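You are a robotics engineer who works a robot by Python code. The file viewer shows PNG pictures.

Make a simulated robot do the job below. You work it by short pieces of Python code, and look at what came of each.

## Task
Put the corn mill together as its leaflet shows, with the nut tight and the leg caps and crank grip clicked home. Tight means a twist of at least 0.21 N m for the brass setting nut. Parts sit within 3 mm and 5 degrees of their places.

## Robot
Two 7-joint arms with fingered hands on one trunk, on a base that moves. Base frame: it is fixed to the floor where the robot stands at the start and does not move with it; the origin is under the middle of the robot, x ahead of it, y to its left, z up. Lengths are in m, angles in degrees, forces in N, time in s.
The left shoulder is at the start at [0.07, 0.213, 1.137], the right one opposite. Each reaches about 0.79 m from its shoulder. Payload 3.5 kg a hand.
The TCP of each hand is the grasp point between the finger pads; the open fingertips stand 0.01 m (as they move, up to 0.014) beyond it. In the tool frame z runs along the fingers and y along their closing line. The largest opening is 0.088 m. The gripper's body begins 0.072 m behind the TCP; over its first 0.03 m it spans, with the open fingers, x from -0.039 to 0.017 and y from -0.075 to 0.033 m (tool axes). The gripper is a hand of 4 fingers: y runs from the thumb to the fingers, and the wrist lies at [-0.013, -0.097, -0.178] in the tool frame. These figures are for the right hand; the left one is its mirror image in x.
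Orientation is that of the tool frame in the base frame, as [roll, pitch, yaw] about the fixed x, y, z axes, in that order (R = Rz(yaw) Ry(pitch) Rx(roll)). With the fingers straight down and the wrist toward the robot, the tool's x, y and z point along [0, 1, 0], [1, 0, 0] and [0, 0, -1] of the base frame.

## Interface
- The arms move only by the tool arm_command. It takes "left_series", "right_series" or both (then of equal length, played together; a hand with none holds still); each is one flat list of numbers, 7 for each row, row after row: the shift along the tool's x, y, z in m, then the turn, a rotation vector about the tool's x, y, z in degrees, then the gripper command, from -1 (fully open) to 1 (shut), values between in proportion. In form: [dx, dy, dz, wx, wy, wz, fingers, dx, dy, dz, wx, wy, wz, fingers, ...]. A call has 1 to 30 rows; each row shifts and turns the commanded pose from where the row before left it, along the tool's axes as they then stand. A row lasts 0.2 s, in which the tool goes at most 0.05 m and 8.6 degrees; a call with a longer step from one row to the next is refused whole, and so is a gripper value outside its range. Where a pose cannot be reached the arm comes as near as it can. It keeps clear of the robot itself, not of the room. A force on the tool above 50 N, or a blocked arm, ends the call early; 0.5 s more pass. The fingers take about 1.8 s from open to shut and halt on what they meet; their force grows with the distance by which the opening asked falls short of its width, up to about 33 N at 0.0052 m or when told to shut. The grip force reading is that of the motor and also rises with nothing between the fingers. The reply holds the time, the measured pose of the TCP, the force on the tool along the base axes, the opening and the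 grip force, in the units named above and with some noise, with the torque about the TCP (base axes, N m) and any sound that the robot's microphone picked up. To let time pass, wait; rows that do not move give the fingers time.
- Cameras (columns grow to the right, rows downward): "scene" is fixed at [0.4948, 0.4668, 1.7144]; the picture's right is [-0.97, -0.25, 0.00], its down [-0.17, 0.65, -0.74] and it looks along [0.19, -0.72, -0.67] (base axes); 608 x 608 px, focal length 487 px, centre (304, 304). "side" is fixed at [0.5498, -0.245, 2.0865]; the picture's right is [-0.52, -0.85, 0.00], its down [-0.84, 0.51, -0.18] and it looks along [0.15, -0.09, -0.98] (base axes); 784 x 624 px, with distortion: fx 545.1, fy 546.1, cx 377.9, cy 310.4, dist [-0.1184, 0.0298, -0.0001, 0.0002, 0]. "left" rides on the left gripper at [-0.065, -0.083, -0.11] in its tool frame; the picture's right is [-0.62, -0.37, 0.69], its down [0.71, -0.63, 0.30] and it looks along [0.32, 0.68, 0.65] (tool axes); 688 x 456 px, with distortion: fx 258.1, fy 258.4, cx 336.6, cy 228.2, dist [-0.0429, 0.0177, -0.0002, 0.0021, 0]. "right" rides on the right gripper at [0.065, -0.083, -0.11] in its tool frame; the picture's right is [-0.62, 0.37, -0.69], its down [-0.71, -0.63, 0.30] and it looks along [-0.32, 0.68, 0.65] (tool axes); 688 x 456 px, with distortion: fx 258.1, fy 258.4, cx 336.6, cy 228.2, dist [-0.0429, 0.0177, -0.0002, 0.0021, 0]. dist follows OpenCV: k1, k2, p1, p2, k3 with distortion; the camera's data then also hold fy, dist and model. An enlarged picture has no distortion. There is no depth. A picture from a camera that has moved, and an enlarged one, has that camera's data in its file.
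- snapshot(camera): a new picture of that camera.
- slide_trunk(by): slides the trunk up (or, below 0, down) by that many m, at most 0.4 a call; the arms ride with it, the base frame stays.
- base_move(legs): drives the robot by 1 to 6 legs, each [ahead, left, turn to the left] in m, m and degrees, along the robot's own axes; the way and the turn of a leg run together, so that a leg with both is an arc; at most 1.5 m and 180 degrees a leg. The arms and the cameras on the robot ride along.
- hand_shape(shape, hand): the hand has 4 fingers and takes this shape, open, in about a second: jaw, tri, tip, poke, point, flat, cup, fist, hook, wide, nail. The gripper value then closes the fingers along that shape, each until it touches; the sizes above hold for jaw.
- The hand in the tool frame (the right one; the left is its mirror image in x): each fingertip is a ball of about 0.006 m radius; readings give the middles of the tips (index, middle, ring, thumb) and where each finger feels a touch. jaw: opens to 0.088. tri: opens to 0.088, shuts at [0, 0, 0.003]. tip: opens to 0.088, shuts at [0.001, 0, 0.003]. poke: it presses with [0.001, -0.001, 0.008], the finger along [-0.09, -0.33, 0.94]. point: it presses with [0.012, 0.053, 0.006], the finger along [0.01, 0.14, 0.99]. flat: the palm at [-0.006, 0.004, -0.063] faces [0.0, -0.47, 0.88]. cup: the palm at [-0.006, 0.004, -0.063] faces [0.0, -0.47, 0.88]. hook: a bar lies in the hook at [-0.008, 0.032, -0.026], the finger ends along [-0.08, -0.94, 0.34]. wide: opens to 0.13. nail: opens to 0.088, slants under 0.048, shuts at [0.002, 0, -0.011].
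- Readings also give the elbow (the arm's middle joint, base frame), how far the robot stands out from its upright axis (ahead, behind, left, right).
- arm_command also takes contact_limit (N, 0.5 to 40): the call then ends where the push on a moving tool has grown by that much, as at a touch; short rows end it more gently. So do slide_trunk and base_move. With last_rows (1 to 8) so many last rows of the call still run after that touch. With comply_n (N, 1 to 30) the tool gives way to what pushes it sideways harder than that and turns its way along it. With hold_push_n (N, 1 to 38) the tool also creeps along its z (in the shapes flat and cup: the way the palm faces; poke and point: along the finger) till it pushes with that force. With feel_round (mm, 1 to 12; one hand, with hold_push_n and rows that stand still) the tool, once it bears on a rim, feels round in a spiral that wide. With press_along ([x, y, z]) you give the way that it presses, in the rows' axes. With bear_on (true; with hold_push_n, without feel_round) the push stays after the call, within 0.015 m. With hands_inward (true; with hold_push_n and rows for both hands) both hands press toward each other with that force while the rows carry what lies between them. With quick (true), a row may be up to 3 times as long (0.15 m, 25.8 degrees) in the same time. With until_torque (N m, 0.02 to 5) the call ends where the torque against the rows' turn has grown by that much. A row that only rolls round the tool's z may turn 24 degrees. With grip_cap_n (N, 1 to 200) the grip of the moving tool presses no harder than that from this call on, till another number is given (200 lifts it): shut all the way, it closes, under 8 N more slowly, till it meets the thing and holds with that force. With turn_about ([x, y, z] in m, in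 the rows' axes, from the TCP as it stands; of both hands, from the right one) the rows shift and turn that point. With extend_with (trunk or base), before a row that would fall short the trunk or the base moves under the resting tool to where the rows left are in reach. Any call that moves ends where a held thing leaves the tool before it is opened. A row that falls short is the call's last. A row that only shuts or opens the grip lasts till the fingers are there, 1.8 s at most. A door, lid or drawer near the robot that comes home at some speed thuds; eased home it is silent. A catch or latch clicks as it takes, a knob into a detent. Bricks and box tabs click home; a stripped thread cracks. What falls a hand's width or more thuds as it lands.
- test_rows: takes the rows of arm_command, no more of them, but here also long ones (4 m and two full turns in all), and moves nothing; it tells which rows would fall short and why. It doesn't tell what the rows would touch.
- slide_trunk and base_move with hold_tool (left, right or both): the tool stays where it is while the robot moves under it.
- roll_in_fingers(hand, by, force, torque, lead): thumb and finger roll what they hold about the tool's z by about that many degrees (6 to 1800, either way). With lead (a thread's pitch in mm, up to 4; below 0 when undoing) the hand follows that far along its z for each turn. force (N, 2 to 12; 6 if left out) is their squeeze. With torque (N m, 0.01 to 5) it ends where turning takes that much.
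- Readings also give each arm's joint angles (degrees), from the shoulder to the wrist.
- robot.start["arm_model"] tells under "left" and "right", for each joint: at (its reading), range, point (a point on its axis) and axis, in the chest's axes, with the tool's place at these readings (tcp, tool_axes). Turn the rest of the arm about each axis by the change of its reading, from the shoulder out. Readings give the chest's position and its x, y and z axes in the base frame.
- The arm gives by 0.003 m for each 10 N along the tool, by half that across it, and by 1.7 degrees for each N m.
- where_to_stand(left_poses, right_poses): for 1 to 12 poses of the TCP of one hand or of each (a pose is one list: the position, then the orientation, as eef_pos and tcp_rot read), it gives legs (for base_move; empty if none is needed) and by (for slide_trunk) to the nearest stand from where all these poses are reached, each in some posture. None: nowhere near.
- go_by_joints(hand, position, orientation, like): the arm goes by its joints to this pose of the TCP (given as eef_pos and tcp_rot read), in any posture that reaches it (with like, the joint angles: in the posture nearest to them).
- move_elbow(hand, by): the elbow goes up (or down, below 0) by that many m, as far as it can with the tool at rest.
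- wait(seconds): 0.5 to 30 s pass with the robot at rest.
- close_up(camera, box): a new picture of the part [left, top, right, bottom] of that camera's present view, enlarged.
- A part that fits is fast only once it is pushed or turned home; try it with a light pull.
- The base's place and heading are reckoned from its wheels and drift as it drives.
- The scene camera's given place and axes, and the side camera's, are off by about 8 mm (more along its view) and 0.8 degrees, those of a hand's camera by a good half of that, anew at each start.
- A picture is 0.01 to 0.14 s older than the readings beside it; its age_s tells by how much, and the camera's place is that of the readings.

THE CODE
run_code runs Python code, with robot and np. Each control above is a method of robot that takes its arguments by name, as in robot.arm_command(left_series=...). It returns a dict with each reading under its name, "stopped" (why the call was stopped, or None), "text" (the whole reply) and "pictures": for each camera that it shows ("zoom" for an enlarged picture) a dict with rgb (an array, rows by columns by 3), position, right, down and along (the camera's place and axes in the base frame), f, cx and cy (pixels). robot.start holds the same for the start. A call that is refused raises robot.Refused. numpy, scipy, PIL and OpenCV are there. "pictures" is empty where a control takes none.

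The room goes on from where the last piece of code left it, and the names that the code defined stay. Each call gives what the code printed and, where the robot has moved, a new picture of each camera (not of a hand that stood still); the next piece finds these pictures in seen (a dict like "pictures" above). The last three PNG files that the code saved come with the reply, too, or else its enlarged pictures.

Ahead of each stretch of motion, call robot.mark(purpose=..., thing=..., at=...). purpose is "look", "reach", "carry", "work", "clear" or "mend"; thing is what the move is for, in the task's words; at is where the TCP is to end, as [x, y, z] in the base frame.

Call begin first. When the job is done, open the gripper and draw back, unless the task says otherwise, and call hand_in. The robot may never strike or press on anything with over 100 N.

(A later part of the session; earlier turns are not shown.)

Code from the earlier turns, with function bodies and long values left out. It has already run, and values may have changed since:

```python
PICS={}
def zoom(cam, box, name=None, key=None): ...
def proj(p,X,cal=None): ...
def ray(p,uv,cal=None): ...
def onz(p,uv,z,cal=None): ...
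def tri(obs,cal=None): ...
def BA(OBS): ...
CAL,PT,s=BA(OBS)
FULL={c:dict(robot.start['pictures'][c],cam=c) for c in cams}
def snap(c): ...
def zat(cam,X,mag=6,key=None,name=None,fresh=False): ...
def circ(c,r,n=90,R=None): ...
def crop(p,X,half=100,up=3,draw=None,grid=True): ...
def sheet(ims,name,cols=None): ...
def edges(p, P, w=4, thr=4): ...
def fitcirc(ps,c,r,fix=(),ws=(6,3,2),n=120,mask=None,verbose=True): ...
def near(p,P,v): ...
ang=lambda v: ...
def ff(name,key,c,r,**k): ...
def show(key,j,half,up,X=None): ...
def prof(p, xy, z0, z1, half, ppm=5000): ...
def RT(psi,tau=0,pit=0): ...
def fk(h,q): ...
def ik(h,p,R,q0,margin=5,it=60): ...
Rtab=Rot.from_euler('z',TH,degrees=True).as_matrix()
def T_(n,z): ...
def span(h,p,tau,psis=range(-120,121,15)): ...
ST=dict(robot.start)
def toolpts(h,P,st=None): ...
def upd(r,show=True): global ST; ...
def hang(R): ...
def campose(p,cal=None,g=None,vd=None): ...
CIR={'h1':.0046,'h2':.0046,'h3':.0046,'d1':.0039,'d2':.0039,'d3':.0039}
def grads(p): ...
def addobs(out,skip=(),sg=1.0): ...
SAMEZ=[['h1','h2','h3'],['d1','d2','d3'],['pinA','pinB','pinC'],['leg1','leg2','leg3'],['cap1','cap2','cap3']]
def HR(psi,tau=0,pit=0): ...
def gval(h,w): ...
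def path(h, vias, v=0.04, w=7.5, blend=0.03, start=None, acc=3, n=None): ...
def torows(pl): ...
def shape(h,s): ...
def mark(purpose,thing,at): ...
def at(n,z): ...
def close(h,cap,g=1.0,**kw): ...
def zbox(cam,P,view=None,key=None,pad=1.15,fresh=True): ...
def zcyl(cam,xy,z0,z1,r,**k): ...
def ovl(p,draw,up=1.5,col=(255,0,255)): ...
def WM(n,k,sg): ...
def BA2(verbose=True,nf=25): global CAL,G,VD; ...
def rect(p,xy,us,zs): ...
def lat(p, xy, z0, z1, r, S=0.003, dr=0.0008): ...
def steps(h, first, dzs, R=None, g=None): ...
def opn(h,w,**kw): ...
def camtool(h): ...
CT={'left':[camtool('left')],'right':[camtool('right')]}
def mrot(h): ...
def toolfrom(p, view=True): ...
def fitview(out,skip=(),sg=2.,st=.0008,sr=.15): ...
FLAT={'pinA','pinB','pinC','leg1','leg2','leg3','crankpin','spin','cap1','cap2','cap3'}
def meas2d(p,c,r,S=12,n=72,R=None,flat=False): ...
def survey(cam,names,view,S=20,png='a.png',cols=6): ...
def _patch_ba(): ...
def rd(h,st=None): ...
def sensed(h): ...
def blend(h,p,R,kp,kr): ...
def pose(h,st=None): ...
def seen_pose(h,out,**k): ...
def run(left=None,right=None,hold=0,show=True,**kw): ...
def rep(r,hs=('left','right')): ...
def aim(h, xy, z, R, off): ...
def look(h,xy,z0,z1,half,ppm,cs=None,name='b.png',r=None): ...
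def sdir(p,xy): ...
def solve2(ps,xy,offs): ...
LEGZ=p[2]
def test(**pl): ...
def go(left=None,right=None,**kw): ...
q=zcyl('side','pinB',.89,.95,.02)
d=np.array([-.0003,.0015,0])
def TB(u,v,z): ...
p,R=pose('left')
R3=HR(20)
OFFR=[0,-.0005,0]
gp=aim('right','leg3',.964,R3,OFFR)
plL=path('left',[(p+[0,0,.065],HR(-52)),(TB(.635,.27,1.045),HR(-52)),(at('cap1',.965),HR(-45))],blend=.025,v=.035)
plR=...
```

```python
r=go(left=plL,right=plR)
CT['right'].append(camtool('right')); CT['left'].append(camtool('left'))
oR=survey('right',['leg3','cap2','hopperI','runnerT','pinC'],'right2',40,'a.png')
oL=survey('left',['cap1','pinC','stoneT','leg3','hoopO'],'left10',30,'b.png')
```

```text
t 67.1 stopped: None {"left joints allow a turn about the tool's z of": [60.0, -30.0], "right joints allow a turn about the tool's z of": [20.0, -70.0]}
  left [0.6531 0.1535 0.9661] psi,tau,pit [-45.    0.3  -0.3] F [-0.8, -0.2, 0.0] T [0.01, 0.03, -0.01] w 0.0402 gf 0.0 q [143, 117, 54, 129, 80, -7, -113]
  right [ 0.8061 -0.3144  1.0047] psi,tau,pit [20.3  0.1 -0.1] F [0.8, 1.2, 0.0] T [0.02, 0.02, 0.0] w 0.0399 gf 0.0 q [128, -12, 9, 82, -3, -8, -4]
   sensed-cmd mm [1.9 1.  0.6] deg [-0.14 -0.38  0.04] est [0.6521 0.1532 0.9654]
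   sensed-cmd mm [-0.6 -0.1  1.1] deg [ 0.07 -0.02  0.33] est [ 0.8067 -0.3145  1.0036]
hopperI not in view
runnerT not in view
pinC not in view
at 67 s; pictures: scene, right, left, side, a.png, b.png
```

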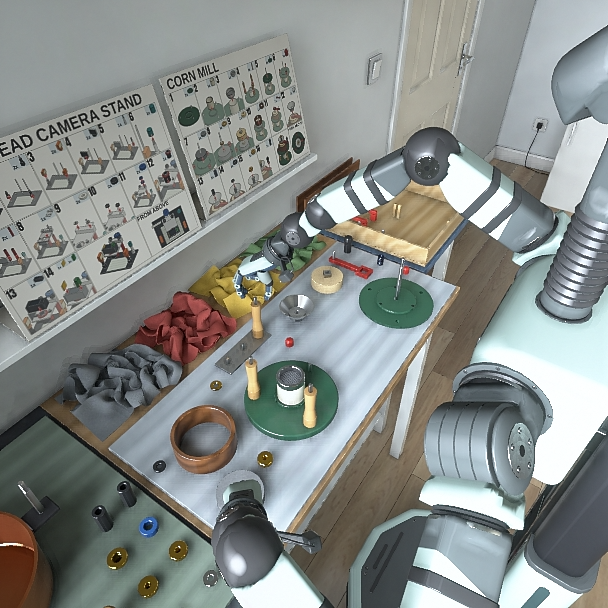

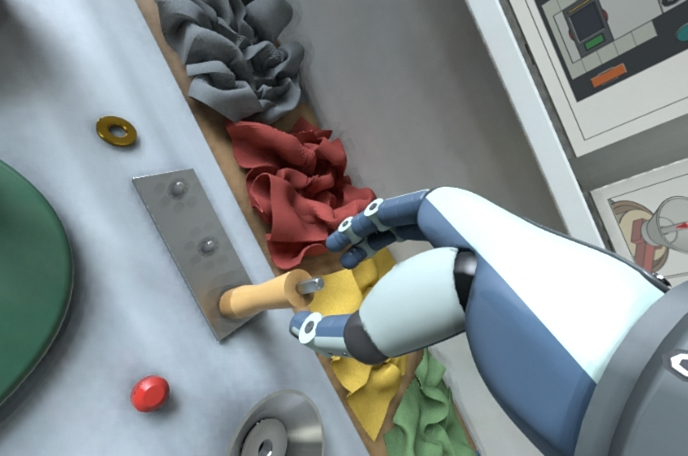

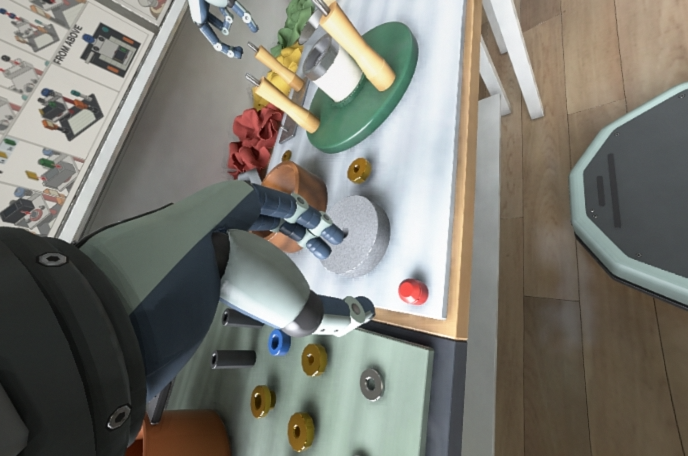

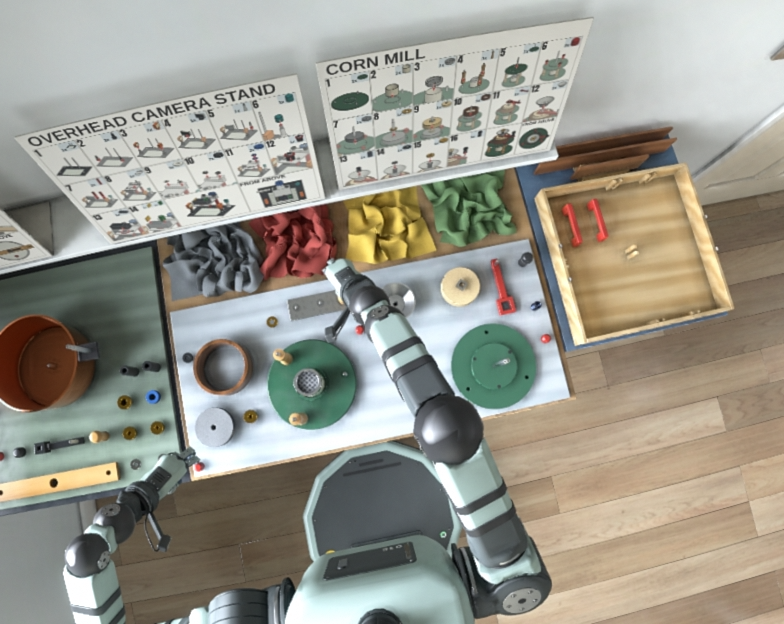

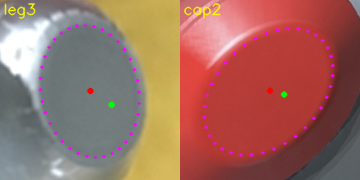

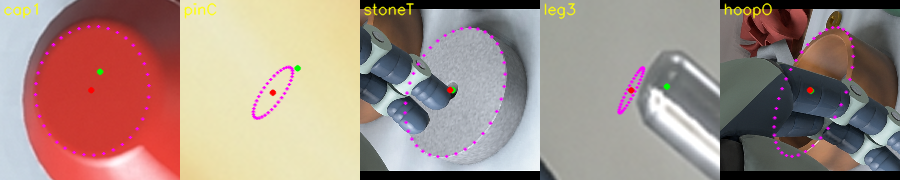

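```python
addobs(oL,skip=('pinC','leg3','hoopO'),sg=2)
oR=survey('right',['leg3','cap2','bwashO'],'right2',30,None); addobs(oR,sg=2); BA2()
seen_pose('right',oR)
gp=aim('right','leg3',.964,R3,OFFR)
r=go(right=path('right',[(gp,R3,gval('right',.032))],v=.02))
r=close('right',200,gval('right',.013))
```

```text
scene [ 5.5 -2.  -1.1] [ 0.52  0.05 -0.1 ] sd [1.9 1.8 1. ]
side [ -0.4  -3.5 -12.6] [ 0.13  0.03 -0.07] sd [1.7 1.9 0.8]
left [ 2.4  3.8 -7.5] [ 0.53 -0.05 -0.08] sd [0.5 0.5 0.7]
right [-0.  -2.1  2.6] [ 0.13 -0.3  -0.73] sd [0.6 0.5 0.9]
G [ 2.5151 -2.9511] -0.18 cost 86 588 10
left0:[-0.9, -0.6, -0.5][0.07, 0.02, -0.09] left1:[-0.2, -0.0, 0.4][-0.04, -0.11, -0.05] left10:[0.7, -0.5, 0.4][0.01, 0.05, -0.03] left2:[-0.7, -0.3, 0.5][0.04, -0.05, 0.0] left3:[0.6, 0.1, 0.0][-0.01, 0.02, 0.02] left4:[0.3, 0.3, -0.1][0.04, 0.05, 0.09] left6:[-0.1, -0.3, 0.3][0.02, -0.01, -0.0] left8:[0.7, 1.3, -0.5][-0.11, 0.02, 0.03] left9:[0.1, 0.6, -0.8][0.01, 0.01, 0.02] right0:[-0.3, 0.1, -0.1][0.02, -0.03, 0.03] right1:[-0.2, 0.3, -0.2][-0.01, -0.06, -0.05] right2:[0.4, 0.4, 0.4][-0.05, 0.06, -0.02]
bad [('side1_spin', 'spin', [-1.6, -4.2])]
tips [(3.0, -1.0), (1.0, -6.0), (-3.0, -1.0), (-3.0, 0.0), (-2.0, -3.0), (1.0, 2.0)]
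rob [(1.0, 1.0), (0.0, 0.0), (2.0, 5.0), (0.0, -2.0), (-1.0, 2.0), (0.0, 3.0)]
ringO [ 0.6785 -0.1525  0.8949] sd [0.4527 0.4234 0.8865]
right2 [0.3 0.3 0.4] [-0.07  0.09 -0.03] res [-0.  -0.1  0.   0.1 -0.2 -0.2]
  tool seen [ 0.8068 -0.3156  1.0035] cam [ 0.8067 -0.3148  1.0035] read [ 0.8067 -0.3145  1.0036]
t 68.4 stopped: None {"right joints allow a turn about the tool's z of": [30.0, -70.0]}
  right [ 0.8064 -0.3138  0.9654] psi,tau,pit [19.7  0.1  0.1] F [0.5, -0.1, -0.8] T [0.02, 0.0, -0.01] w 0.0303 gf 0.0 q [122, -12, 10, 80, -1, -4, -5]
   sensed-cmd mm [-0.3  0.3  0.3] deg [ 0.04  0.08 -0.36] est [ 0.8072 -0.3143  0.9641]
t 69.5 stopped: None {'right_mean force': [-0.22, 0.13, -0.02], 'right_touch': [[0.0059, 0.0086, 0.0023], [-0.0056, 0.0102, 0.0021], None, [-0.0007, -0.0113, 0.0027]], "right joints allow a turn about the tool's z of": [30.0, -70.0]}
  right [ 0.8062 -0.3139  0.9653] psi,tau,pit [19.7  0.1  0. ] F [-0.5, 0.2, 0.1] T [0.0, 0.0, 0.03] w 0.0166 gf 24.9 q [122, -12, 10, 80, -1, -4, -5]
   tips [[0.0082, 0.0126, 0.0033], [-0.0078, 0.0135, 0.0034], [-0.0207, -0.006, -0.0479], [0.0005, -0.0136, 0.0022]]
at 69 s; pictures: scene, right, side, 353_zoom.png, 354_zoom.png, 355_zoom.png
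```

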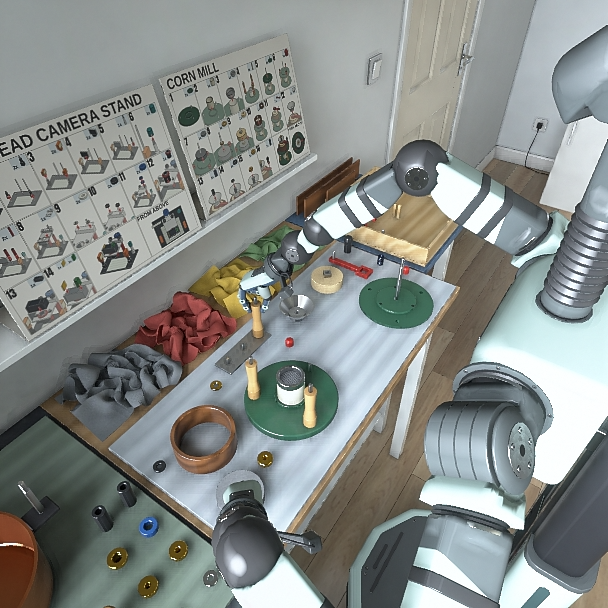

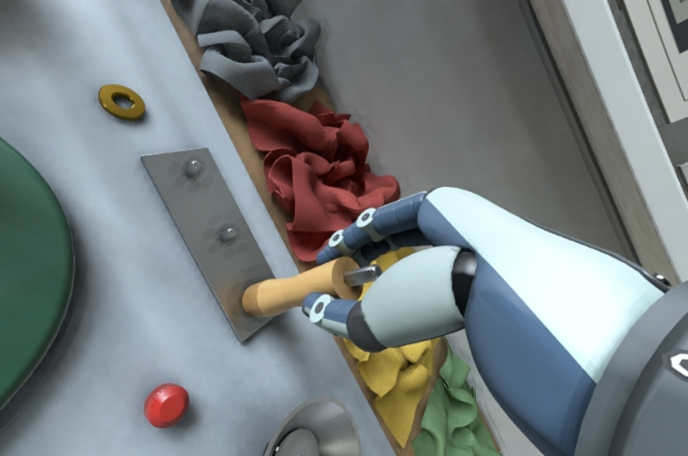

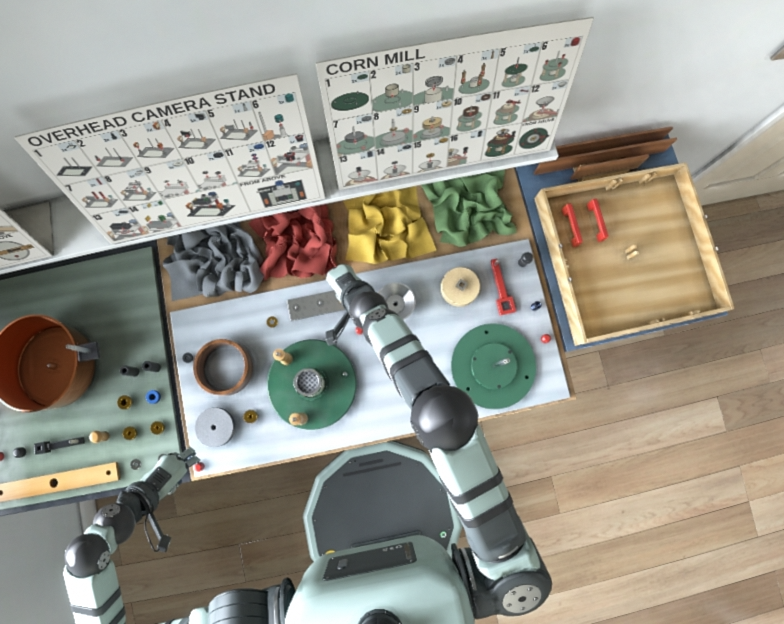

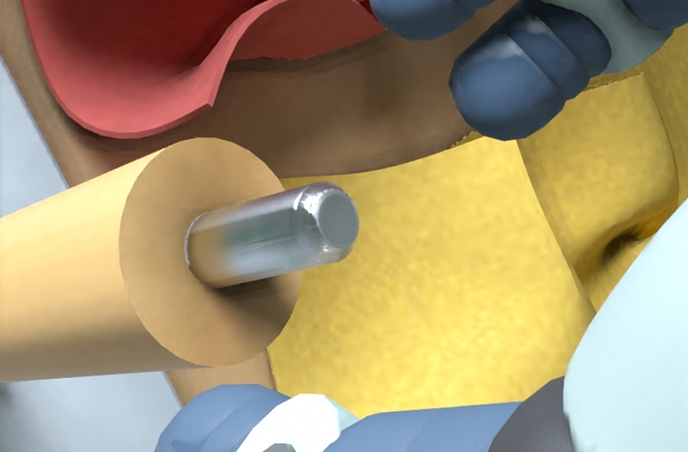

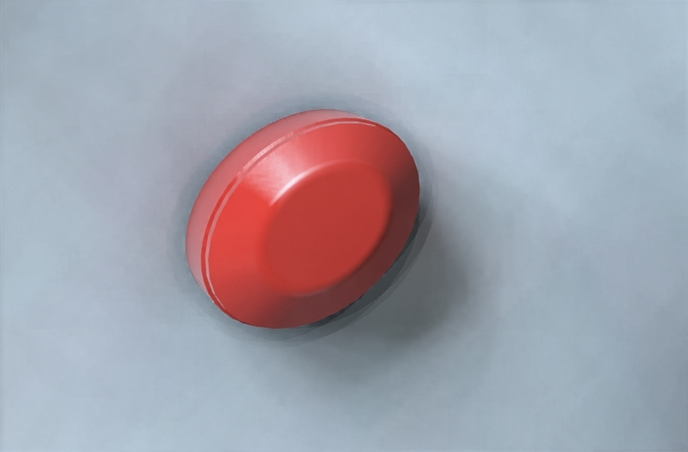

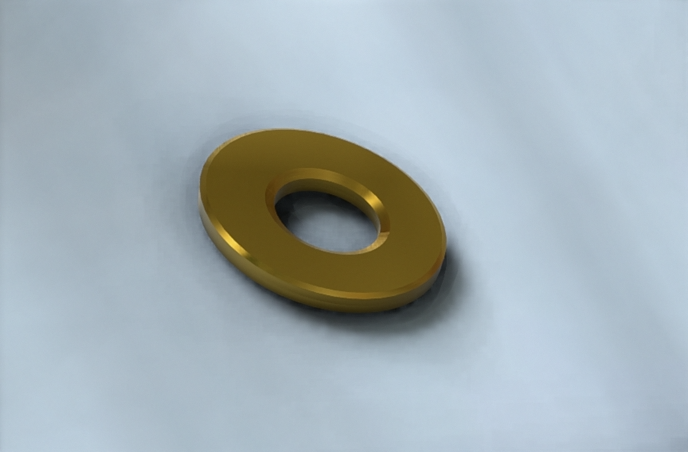

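```python
p,R=pose('right'); LEGZ=p[2]
R3=HR(25); goal=aim('right','pinC',p[2]+.041,R3,[-.001,-.0005,0])
mark('carry','leg',goal-[0,0,.030])
r=go(right=path('right',[(p+[0,0,.058],None),(goal+[0,0,.015],R3),(goal,None)],v=.028,blend=.015),hold=2); print(r['right_fingertips'])
ps=look('right','pinC',.87,1.02,.025,6500)
print([(np.round(lat(q,PT['pinC'],.915,.935,.013,S=.006)[1:],4),np.round(lat(q,PT['pinC'],.888,.896,.004,S=.004,dr=.0003)[1:],4)) for q in ps])
```

```text
t 72.6 stopped: None {'right_mean force': [-0.52, -0.03, -0.45], 'right_touch': [[0.0053, 0.0087, 0.0027], [-0.0059, 0.0104, 0.0032], None, [-0.0019, -0.0111, 0.0024]], "right joints allow a turn about the tool's z of": [10.0, -190.0]}
  right [ 0.6578 -0.2231  1.0064] psi,tau,pit [24.9  0.2  0.1] F [0.2, -0.2, -0.8] T [0.0, -0.01, 0.02] w 0.0148 gf 8.5 q [146, -10, 28, 121, 9, 14, 0]
   sensed-cmd mm [0.  2.3 1.4] deg [ 0.13  0.14 -0.13] est [ 0.6577 -0.2255  1.0058]
[[0.0066, 0.0124, 0.003], [-0.0081, 0.0132, 0.0023], [-0.0208, -0.0039, -0.055], [0.0, -0.0148, 0.0016]]
[(array([-0.0011,  0.0134]), array([0.0039, 0.0037])), (array([0.0007, 0.0129]), array([0.0003, 0.0041]))]
at 73 s; pictures: scene, right, side, b.png
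```

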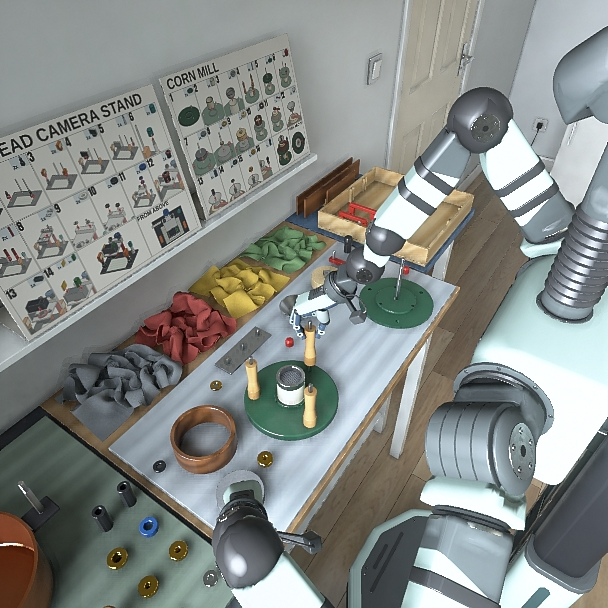

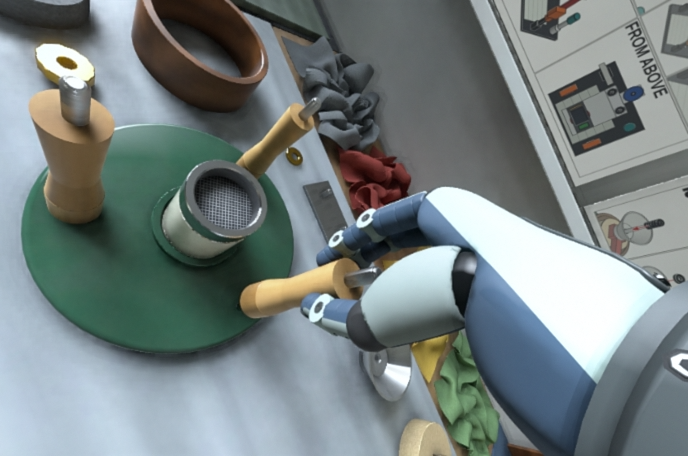

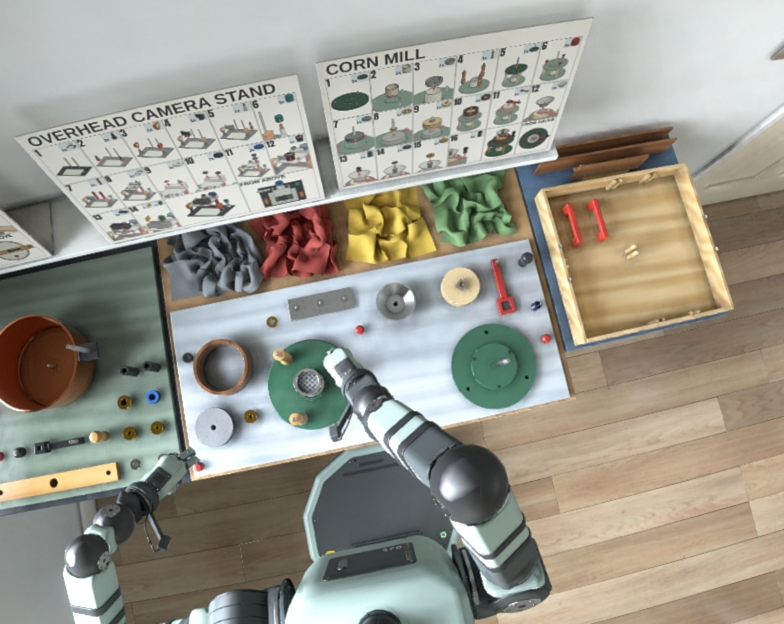

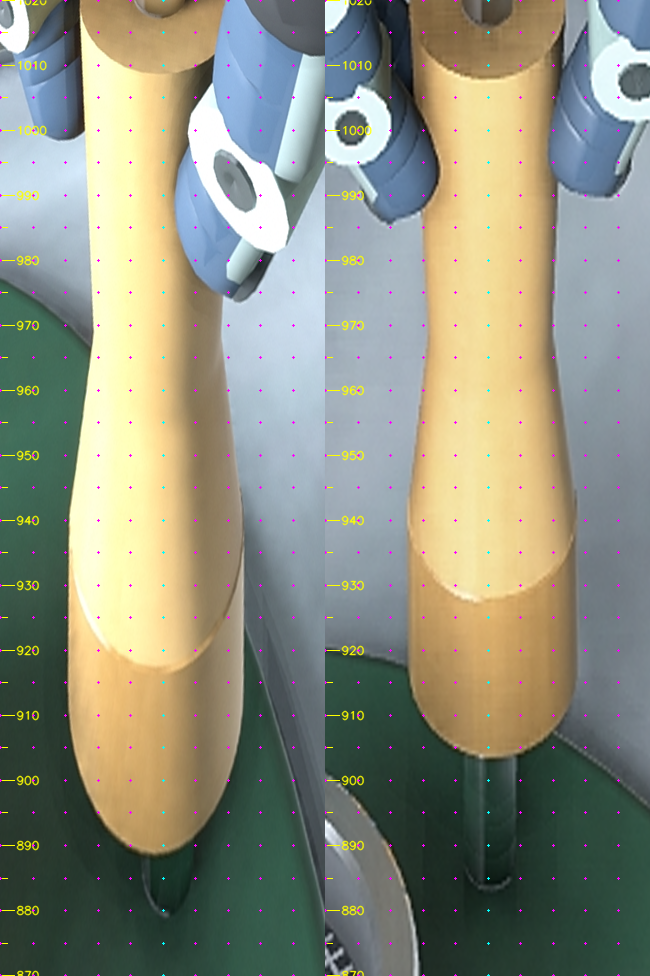

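```python
d=solve2(ps,PT['pinC'],[-1.7,.33])
p,R=pose('right')
r=go(right=steps('right',p-d-[0,0,.002],[.002,.002,.002,.002,.003,.004,.004,.003,.002,.002,.002,.0015,.0015,.0015]),contact_limit=4)
print('down',LEGZ+.011-pose('right')[0][2])
ps=look('right','pinC',.87,1.02,.025,4000)
```

```text
offset mm [-1.    2.81]
t 76.3 stopped: stopped in row 15 (right hand): the force on the tool changed by as much as was asked; the commanded pose now lies on the row's line, as far along as the tool got {'right_touch': [[0.0052, 0.0093, 0.0034], [-0.0062, 0.0096, 0.0021], None, [-0.0011, -0.011, 0.0024]], "right joints allow a turn about the tool's z of": [10.0, -180.0]}
  right [ 0.6594 -0.2271  0.9759] psi,tau,pit [24.9  0.2  0.1] F [-0.5, 0.0, 0.2] T [-0.03, 0.01, -0.02] w 0.0141 gf 8.4 q [138, -9, 29, 120, 12, 18, -2]
   sensed-cmd mm [1.1 0.4 3.6] deg [ 0.09  0.09 -0.13] est [ 0.6593 -0.2281  0.9749]
down 0.0002002954261577372
at 76 s; pictures: scene, right, side, b.png
```

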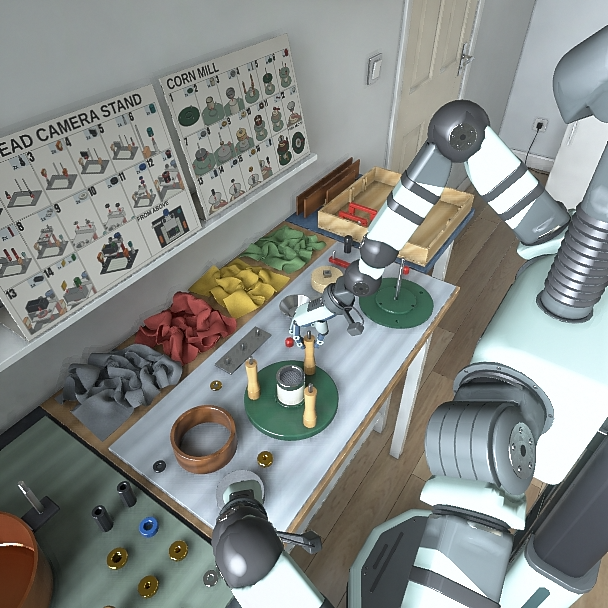

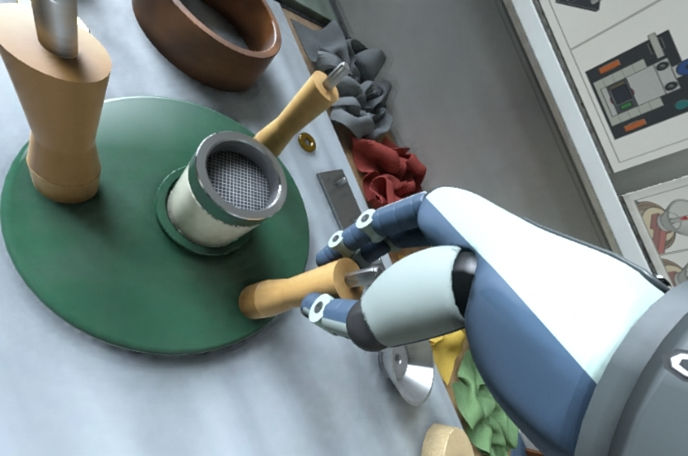

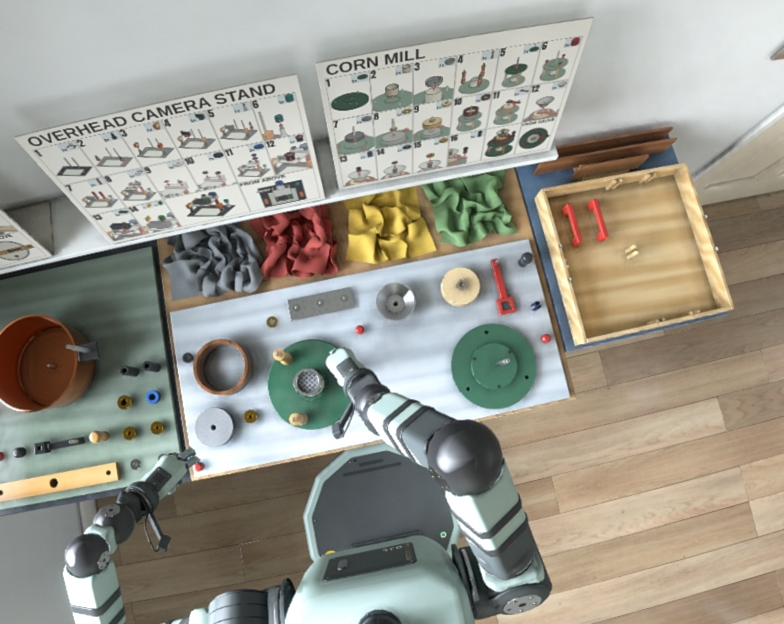

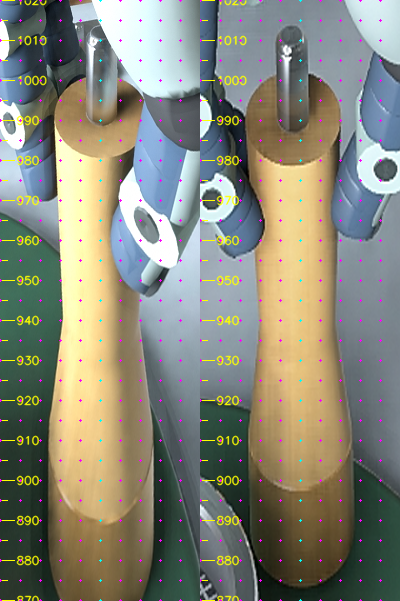

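```python
p,R=pose('right')
mark('clear','leg',p+[0,0,.06])
opn('right',.038)
R5=HR(-5); gp=aim('right','spin',.984,R5,OFFR)
mark('reach','deck with spindle',gp)
r=go(right=path('right',[(p+[0,0,.072],None),(at(gp,1.065),R5,gval('right',.03)),(at(gp,1.022),None)],blend=.022))
CT['right'].append(camtool('right'))
oR=survey('right',['spin','h1','h2','h3','d1','d2','d3'],'right3',30,'a.png',7)
for n,k in zip('ABC',['pinA','pinB','pinC']): PT['top'+n]=at(k,1.0095); CIR['top'+n]=.00245; FLAT.add('top'+n)
oS=survey('side',['topA','topB','topC'],'side4',6,'b.png'); oC=survey('scene',['topA','topB','topC'],'scene4',6,'c.png')
for n in oS: print(n,tri([oS[n],oC[n]]),onz(PICS[oS[n][0]],oS[n][1],1.0095)-PT[n])
```

```text
t 77.8 stopped: None {'right_mean force': [-0.23, 0.19, 0.21], "right joints allow a turn about the tool's z of": [10.0, -180.0]}
  right [ 0.6585 -0.2273  0.9733] psi,tau,pit [24.9  0.2  0.1] F [0.2, 0.3, -0.5] T [0.01, -0.04, 0.03] w 0.0371 gf 0.1 q [138, -9, 29, 120, 12, 19, -2]
t 81.5 stopped: None {"right joints allow a turn about the tool's z of": [230.0, -200.0]}
  right [ 0.4993 -0.5223  1.0206] psi,tau,pit [-4.6 -0.1 -0.3] F [0.3, 0.2, -0.6] T [-0.03, 0.02, -0.03] w 0.0298 gf 0.1 q [159, 18, -28, 137, -13, 17, -29]
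   sensed-cmd mm [ 0.5 -0.7 -1.6] deg [-0.24 -0.15  0.3 ] est [ 0.4993 -0.5217  1.0211]
topA [ 0.7541 -0.1341  1.0077] [-0.0002 -0.0006  0.    ]
topB [ 0.6241 -0.0966  1.0075] [-0.0001 -0.0005  0.    ]
topC [ 0.6566 -0.2283  1.0075] [-0.0007 -0.0005  0.    ]
at 82 s; pictures: scene, right, side, a.png, b.png, c.png
```

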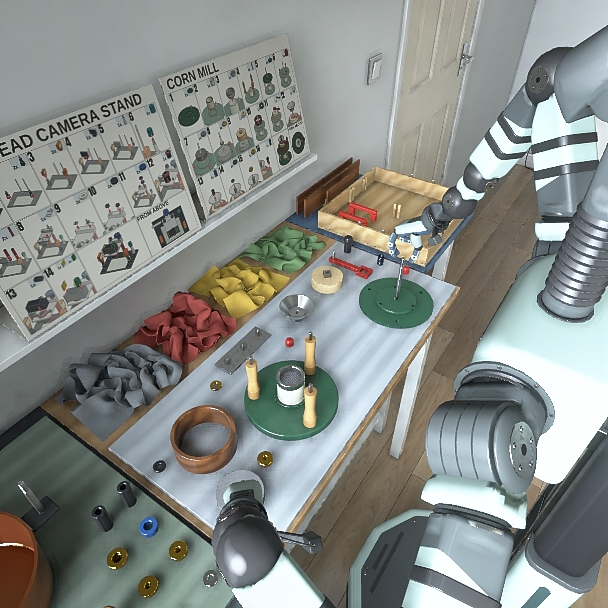

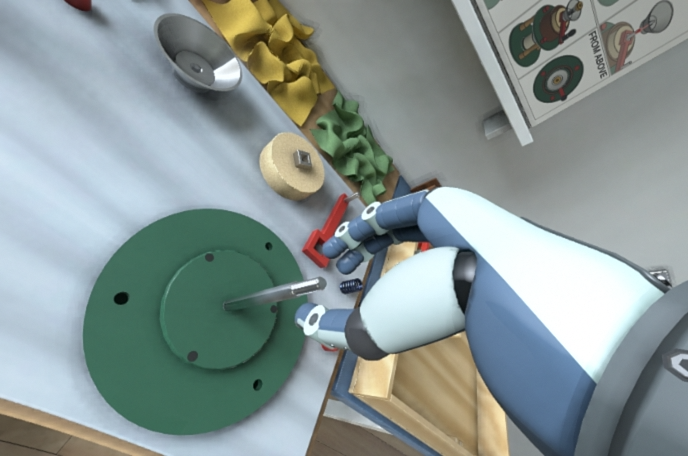

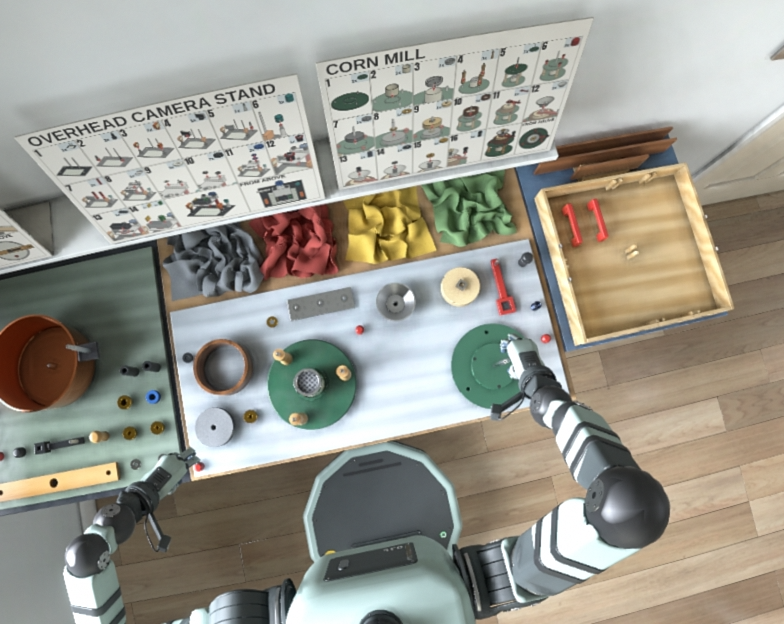

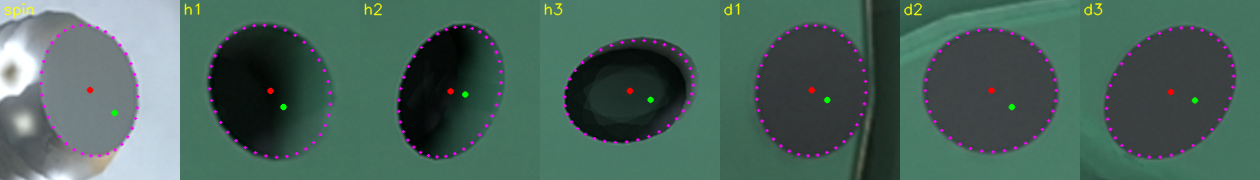

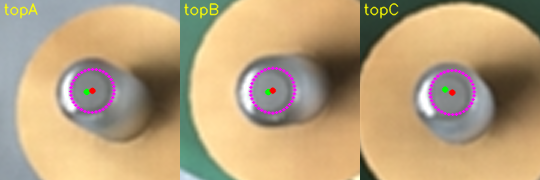

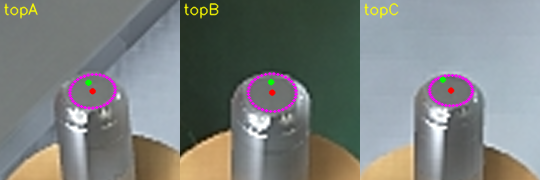

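```python
for n in oS: PT[n]=tri([oS[n],oC[n]])
addobs(oS,sg=.6); addobs(oC,sg=.8); addobs(oR,sg=1.5); SAMEZ.append(['topA','topB','topC'])
for n in('h1','h2','h3'): CIR[n]=.0048
BA2(False); seen_pose('right',oR)
print(PT['spin'])
gp=aim('right','spin',.984,R5,[0,-.0005,0])
r=go(right=path('right',[(gp,R5,gval('right',.018))],v=.02))
ps=look('right','spin',.96,1.03,.025,8000)
```

```text
right3 [0.6 0.8 0.4] [ 0.01  0.02 -0.01] res [ 0.3  0.4 -0.4  0.2  0.  -0.2  0.2 -0.1 -0.2 -0.2 -0.3  0.1  0.2  0. ]
  tool seen [ 0.4992 -0.5226  1.0199] cam [ 0.4997 -0.5216  1.02  ] read [ 0.4993 -0.5217  1.0211]
[ 0.4987 -0.5207  1.0175]
t 82.8 stopped: None {'right_touch': [[0.0036, 0.0055, 0.0022], [-0.0038, 0.006, 0.0013], None, [0.0003, -0.0029, 0.0006]], "right joints allow a turn about the tool's z of": [230.0, -200.0]}
  right [ 0.4973 -0.5196  0.9858] psi,tau,pit [-5.1 -0.1  0. ] F [-3.1, 1.2, -2.0] T [-0.05, 0.0, 0.0] w 0.0151 gf 0.1 q [152, 21, -26, 137, -14, 24, -31]
   sensed-cmd mm [-2.   1.3  1.1] deg [-0.03  0.13 -0.16] est [ 0.4985 -0.5205  0.9843]
at 83 s; pictures: scene, right, side, b.png
```

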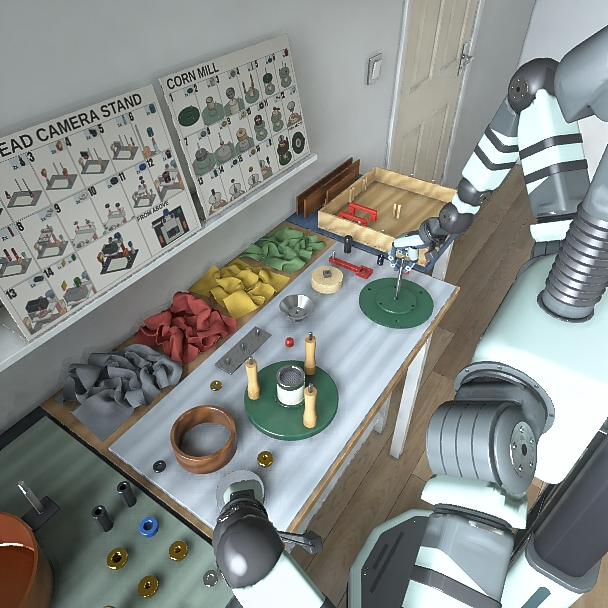

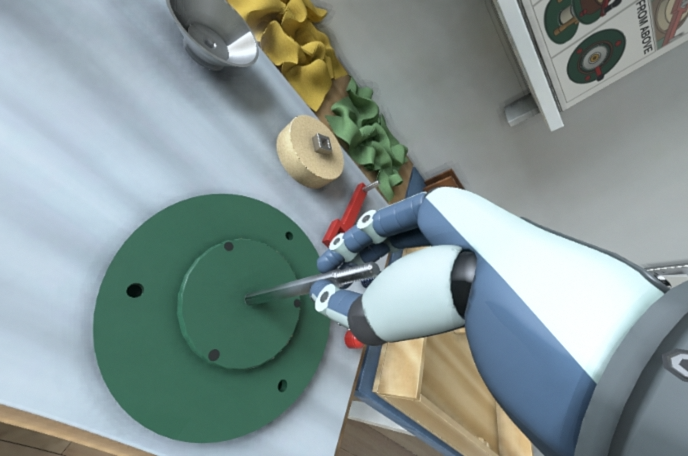

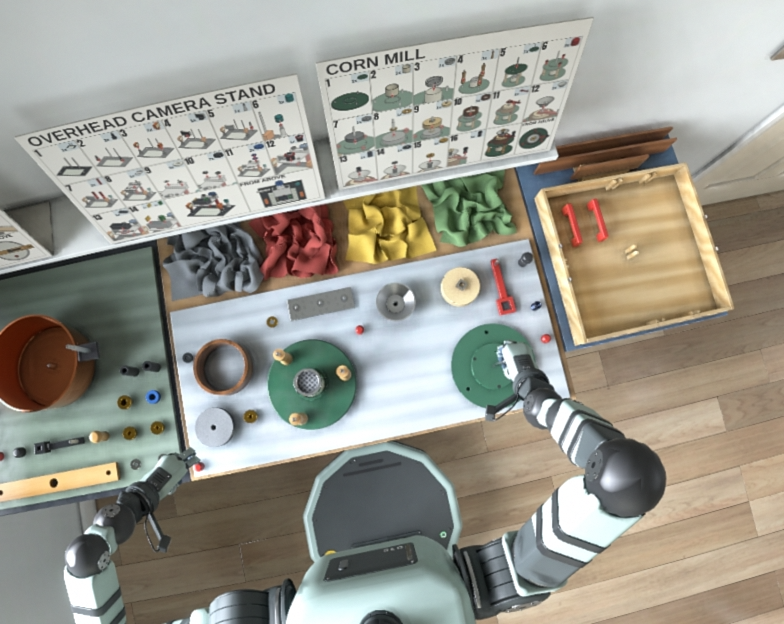

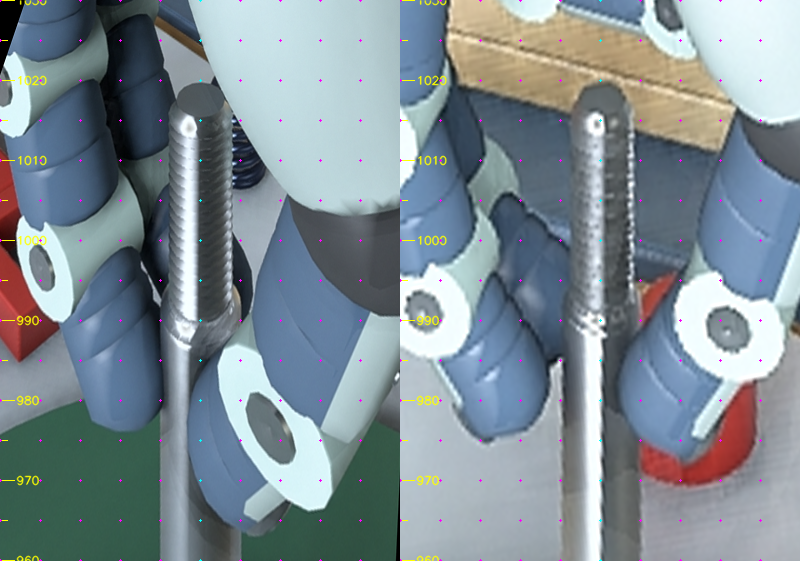

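```python
print(ST['right_fingertips'])
r=close('right',26)
oR=survey('right',['h1','h2','h3','d2','d3','runnerT'],'right4',30,'a.png',7)
oS=survey('side',['h1','h3','d2','d3'],'side5',8,'b.png')
for n,(k,uv) in oS.items(): print(n,((onz(PICS[k],uv,PT[n][2])-PT[n])*1000).round(2))
```

```text
[[0.0061, 0.0092, 0.0022], [-0.0065, 0.0092, -0.0001], [-0.0209, -0.006, -0.0487], [0.0009, -0.007, 0.0008]]
t 84.1 stopped: None {'right_mean force': [-2.23, 1.07, -0.13], 'right_touch': [[0.0047, 0.0131, -0.0175], None, None, None], "right joints allow a turn about the tool's z of": [230.0, -200.0]}
  right [ 0.4966 -0.5206  0.9852] psi,tau,pit [-5.2 -0.1  0. ] F [-4.3, 2.8, -0.4] T [-0.04, 0.01, 0.06] w 0.0033 gf 26.3 q [152, 21, -26, 137, -14, 24, -31]
   tips [[0.0062, -0.0002, 0.0007], [-0.0085, -0.0051, -0.0041], [-0.0205, -0.0062, -0.0506], [0.0017, 0.0071, -0.005]]
h1 [-3.85  0.38  0.  ]
h3 [-1.03  4.73  0.  ]
d2 [-0.97  4.71  0.  ]
d3 [ 2.85 -1.8  -0.  ]
at 84 s; pictures: scene, right, side, a.png, b.png
```

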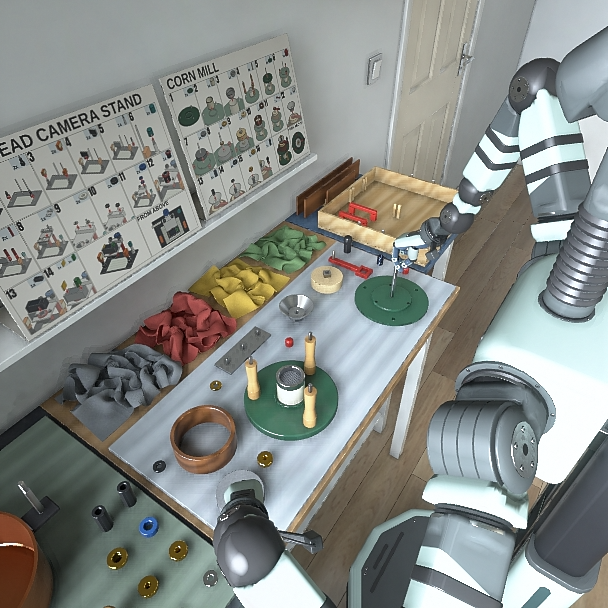

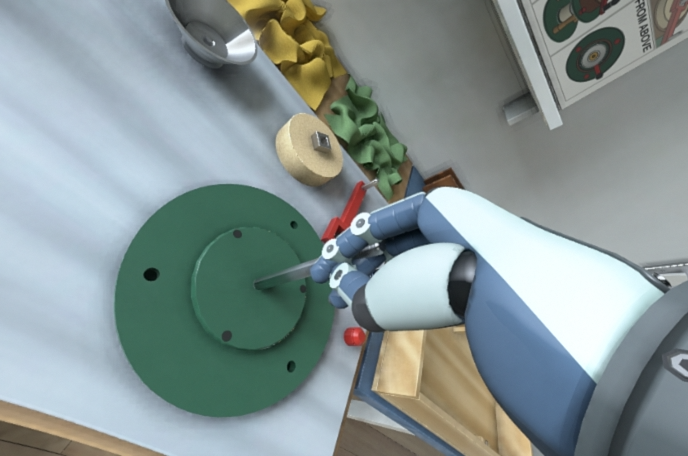

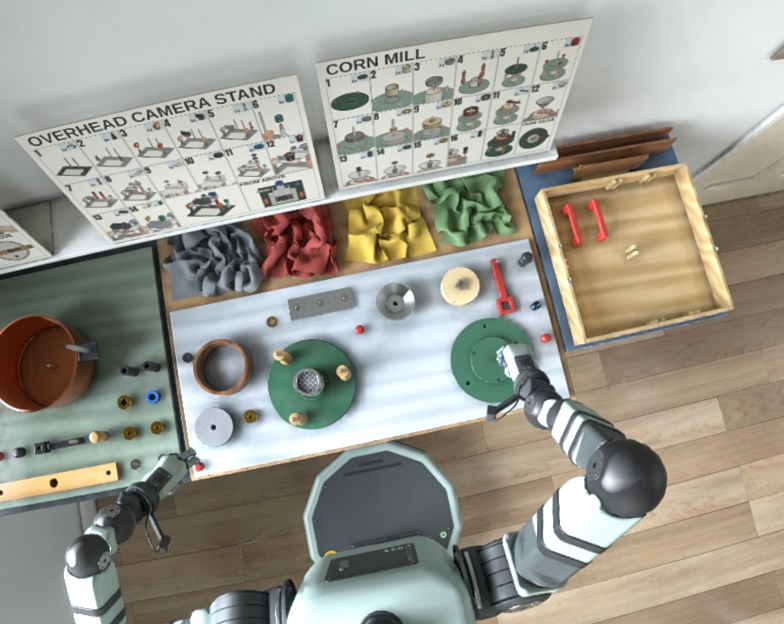

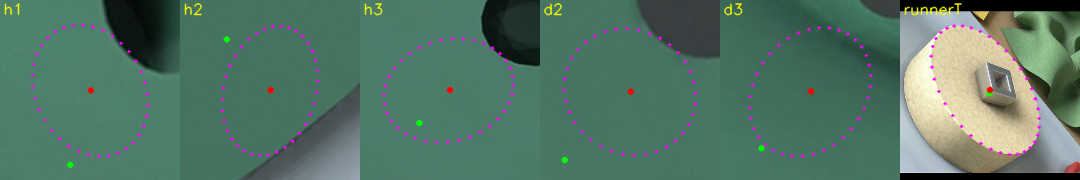

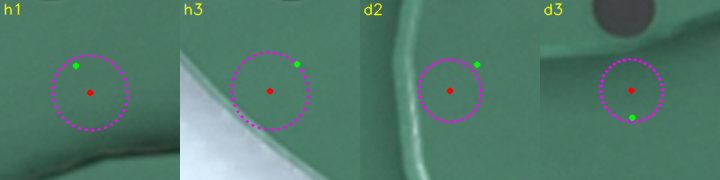

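```python
p,R=pose('right')
ps=[zbox(c,np.vstack([circ(p+[0,0,.05],.03,8),circ(p-[0,0,.03],.03,8)])) for c in ['right','scene','left']]
sheet([ovl(q,[toolpts('right',ST['right_fingertips'],ST)],1) for q in ps],'a.png')
def find(n,cam,uv,z=None):
    X=onz(FULL[cam],uv,PT[n][2] if z is None else z); return X
snap('right'); snap('side')
for n,uv in dict(h3=(151,274),h1=(294,225),h2=(291,367),d2=(238,233),d3=(227,336)).items():
    PT[n+'b']=find(n,'right',uv); CIR[n+'b']=CIR[n]
oR=survey('right',['h1b','h2b','h3b','d2b','d3b'],'right4',15,'b.png',7)
for n,(k,uv) in oR.items(): PT[n]=onz(PICS[k],uv,PT[n][2])
DC2=(PT['h1b']+PT['h2b']+PT['h3b'])/3; print(DC2,R.T@(DC2-p),[ang(PT[k]-DC2).round(1) for k in('h1b','h2b','h3b')])
```

```text
[ 0.5122 -0.5263  0.8808] [0.0005 0.015  0.1035] [np.float64(-19.9), np.float64(-139.9), np.float64(100.2)]
at 84 s; pictures: b.png
```

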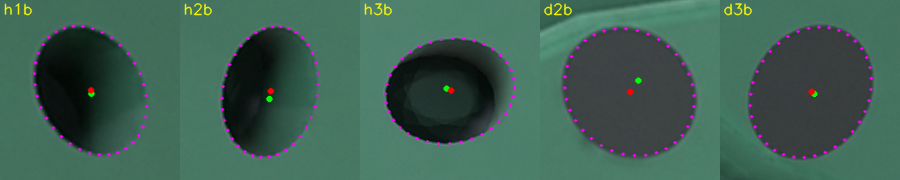

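```python
sheet([ovl(q,[toolpts('right',ST['right_fingertips'],ST)],1.2) for q in ps[:2]],'a.png')
```

```text
at 84 s; pictures: a.png
```

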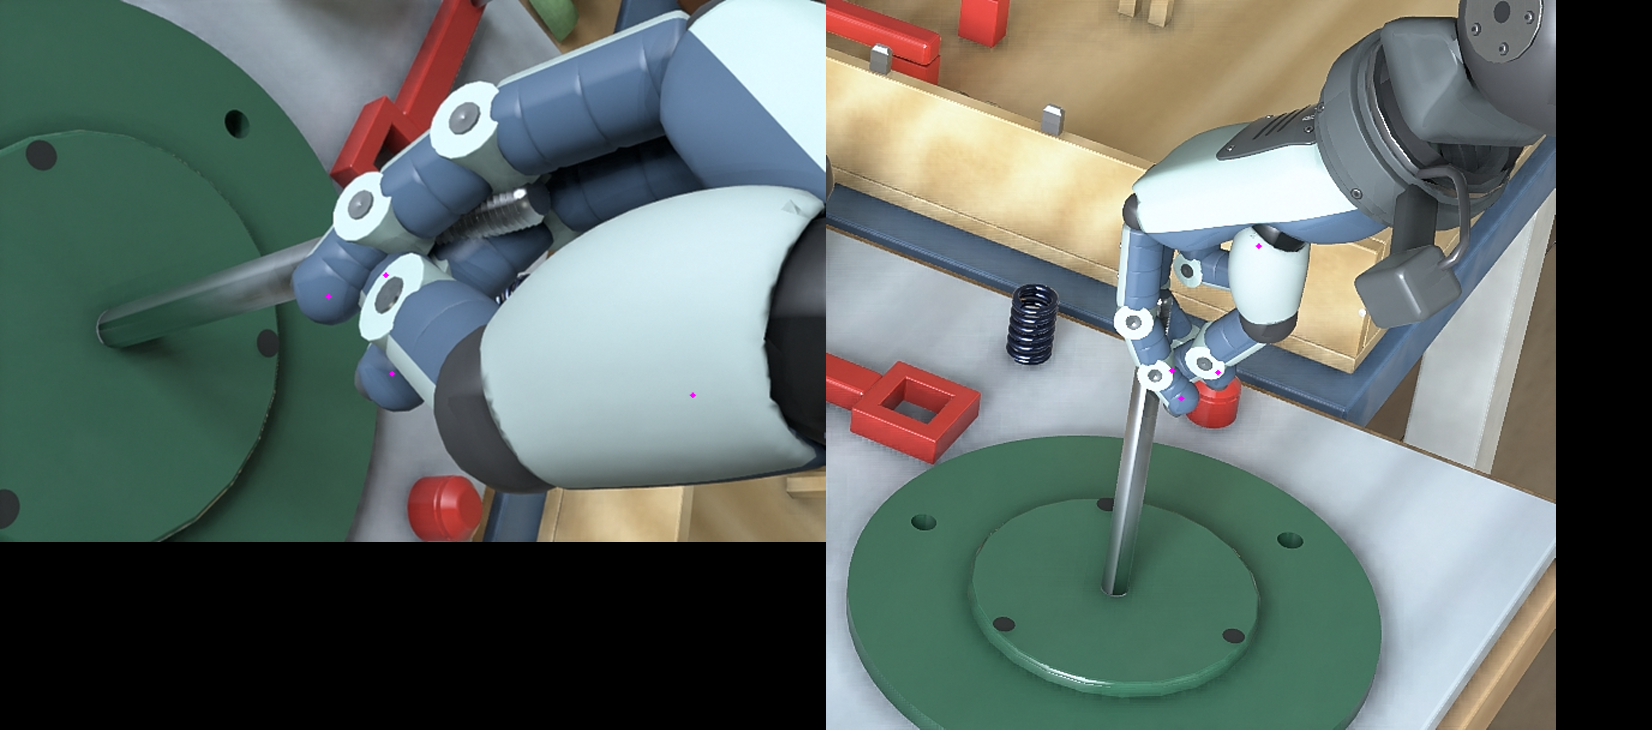

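```python
p,R=pose('right')
mark('mend','deck with spindle',p+[0,0,.05])
b=R@np.array([0,-.002,0])
r=go(right=steps('right',[p+b+[0,0,.001]]+[p+b+[0,0,z] for z in np.arange(.005,.051,.005)],[]),contact_limit=3.5)
```

```text
t 85.2 stopped: stopped in row 3 (right hand): the force on the tool changed by as much as was asked; the commanded pose now lies on the row's line, as far along as the tool got {'right_touch': [[0.0044, 0.0186, -0.0273], [-0.0036, 0.0139, -0.014], None, None], "right joints allow a turn about the tool's z of": [230.0, -200.0]}
  right [ 0.4971 -0.5196  0.9885] psi,tau,pit [-5.2 -0.2 -0.4] F [-3.1, 1.3, 6.3] T [-0.08, -0.09, -0.01] w 0.0003 gf 22.4 q [152, 21, -26, 137, -14, 24, -31]
   sensed-cmd mm [  0.5  -0.  -45.9] deg [-0.31 -0.27 -0.24] est [ 0.4969 -0.5197  0.9885]
at 85 s; pictures: scene, right, side
```

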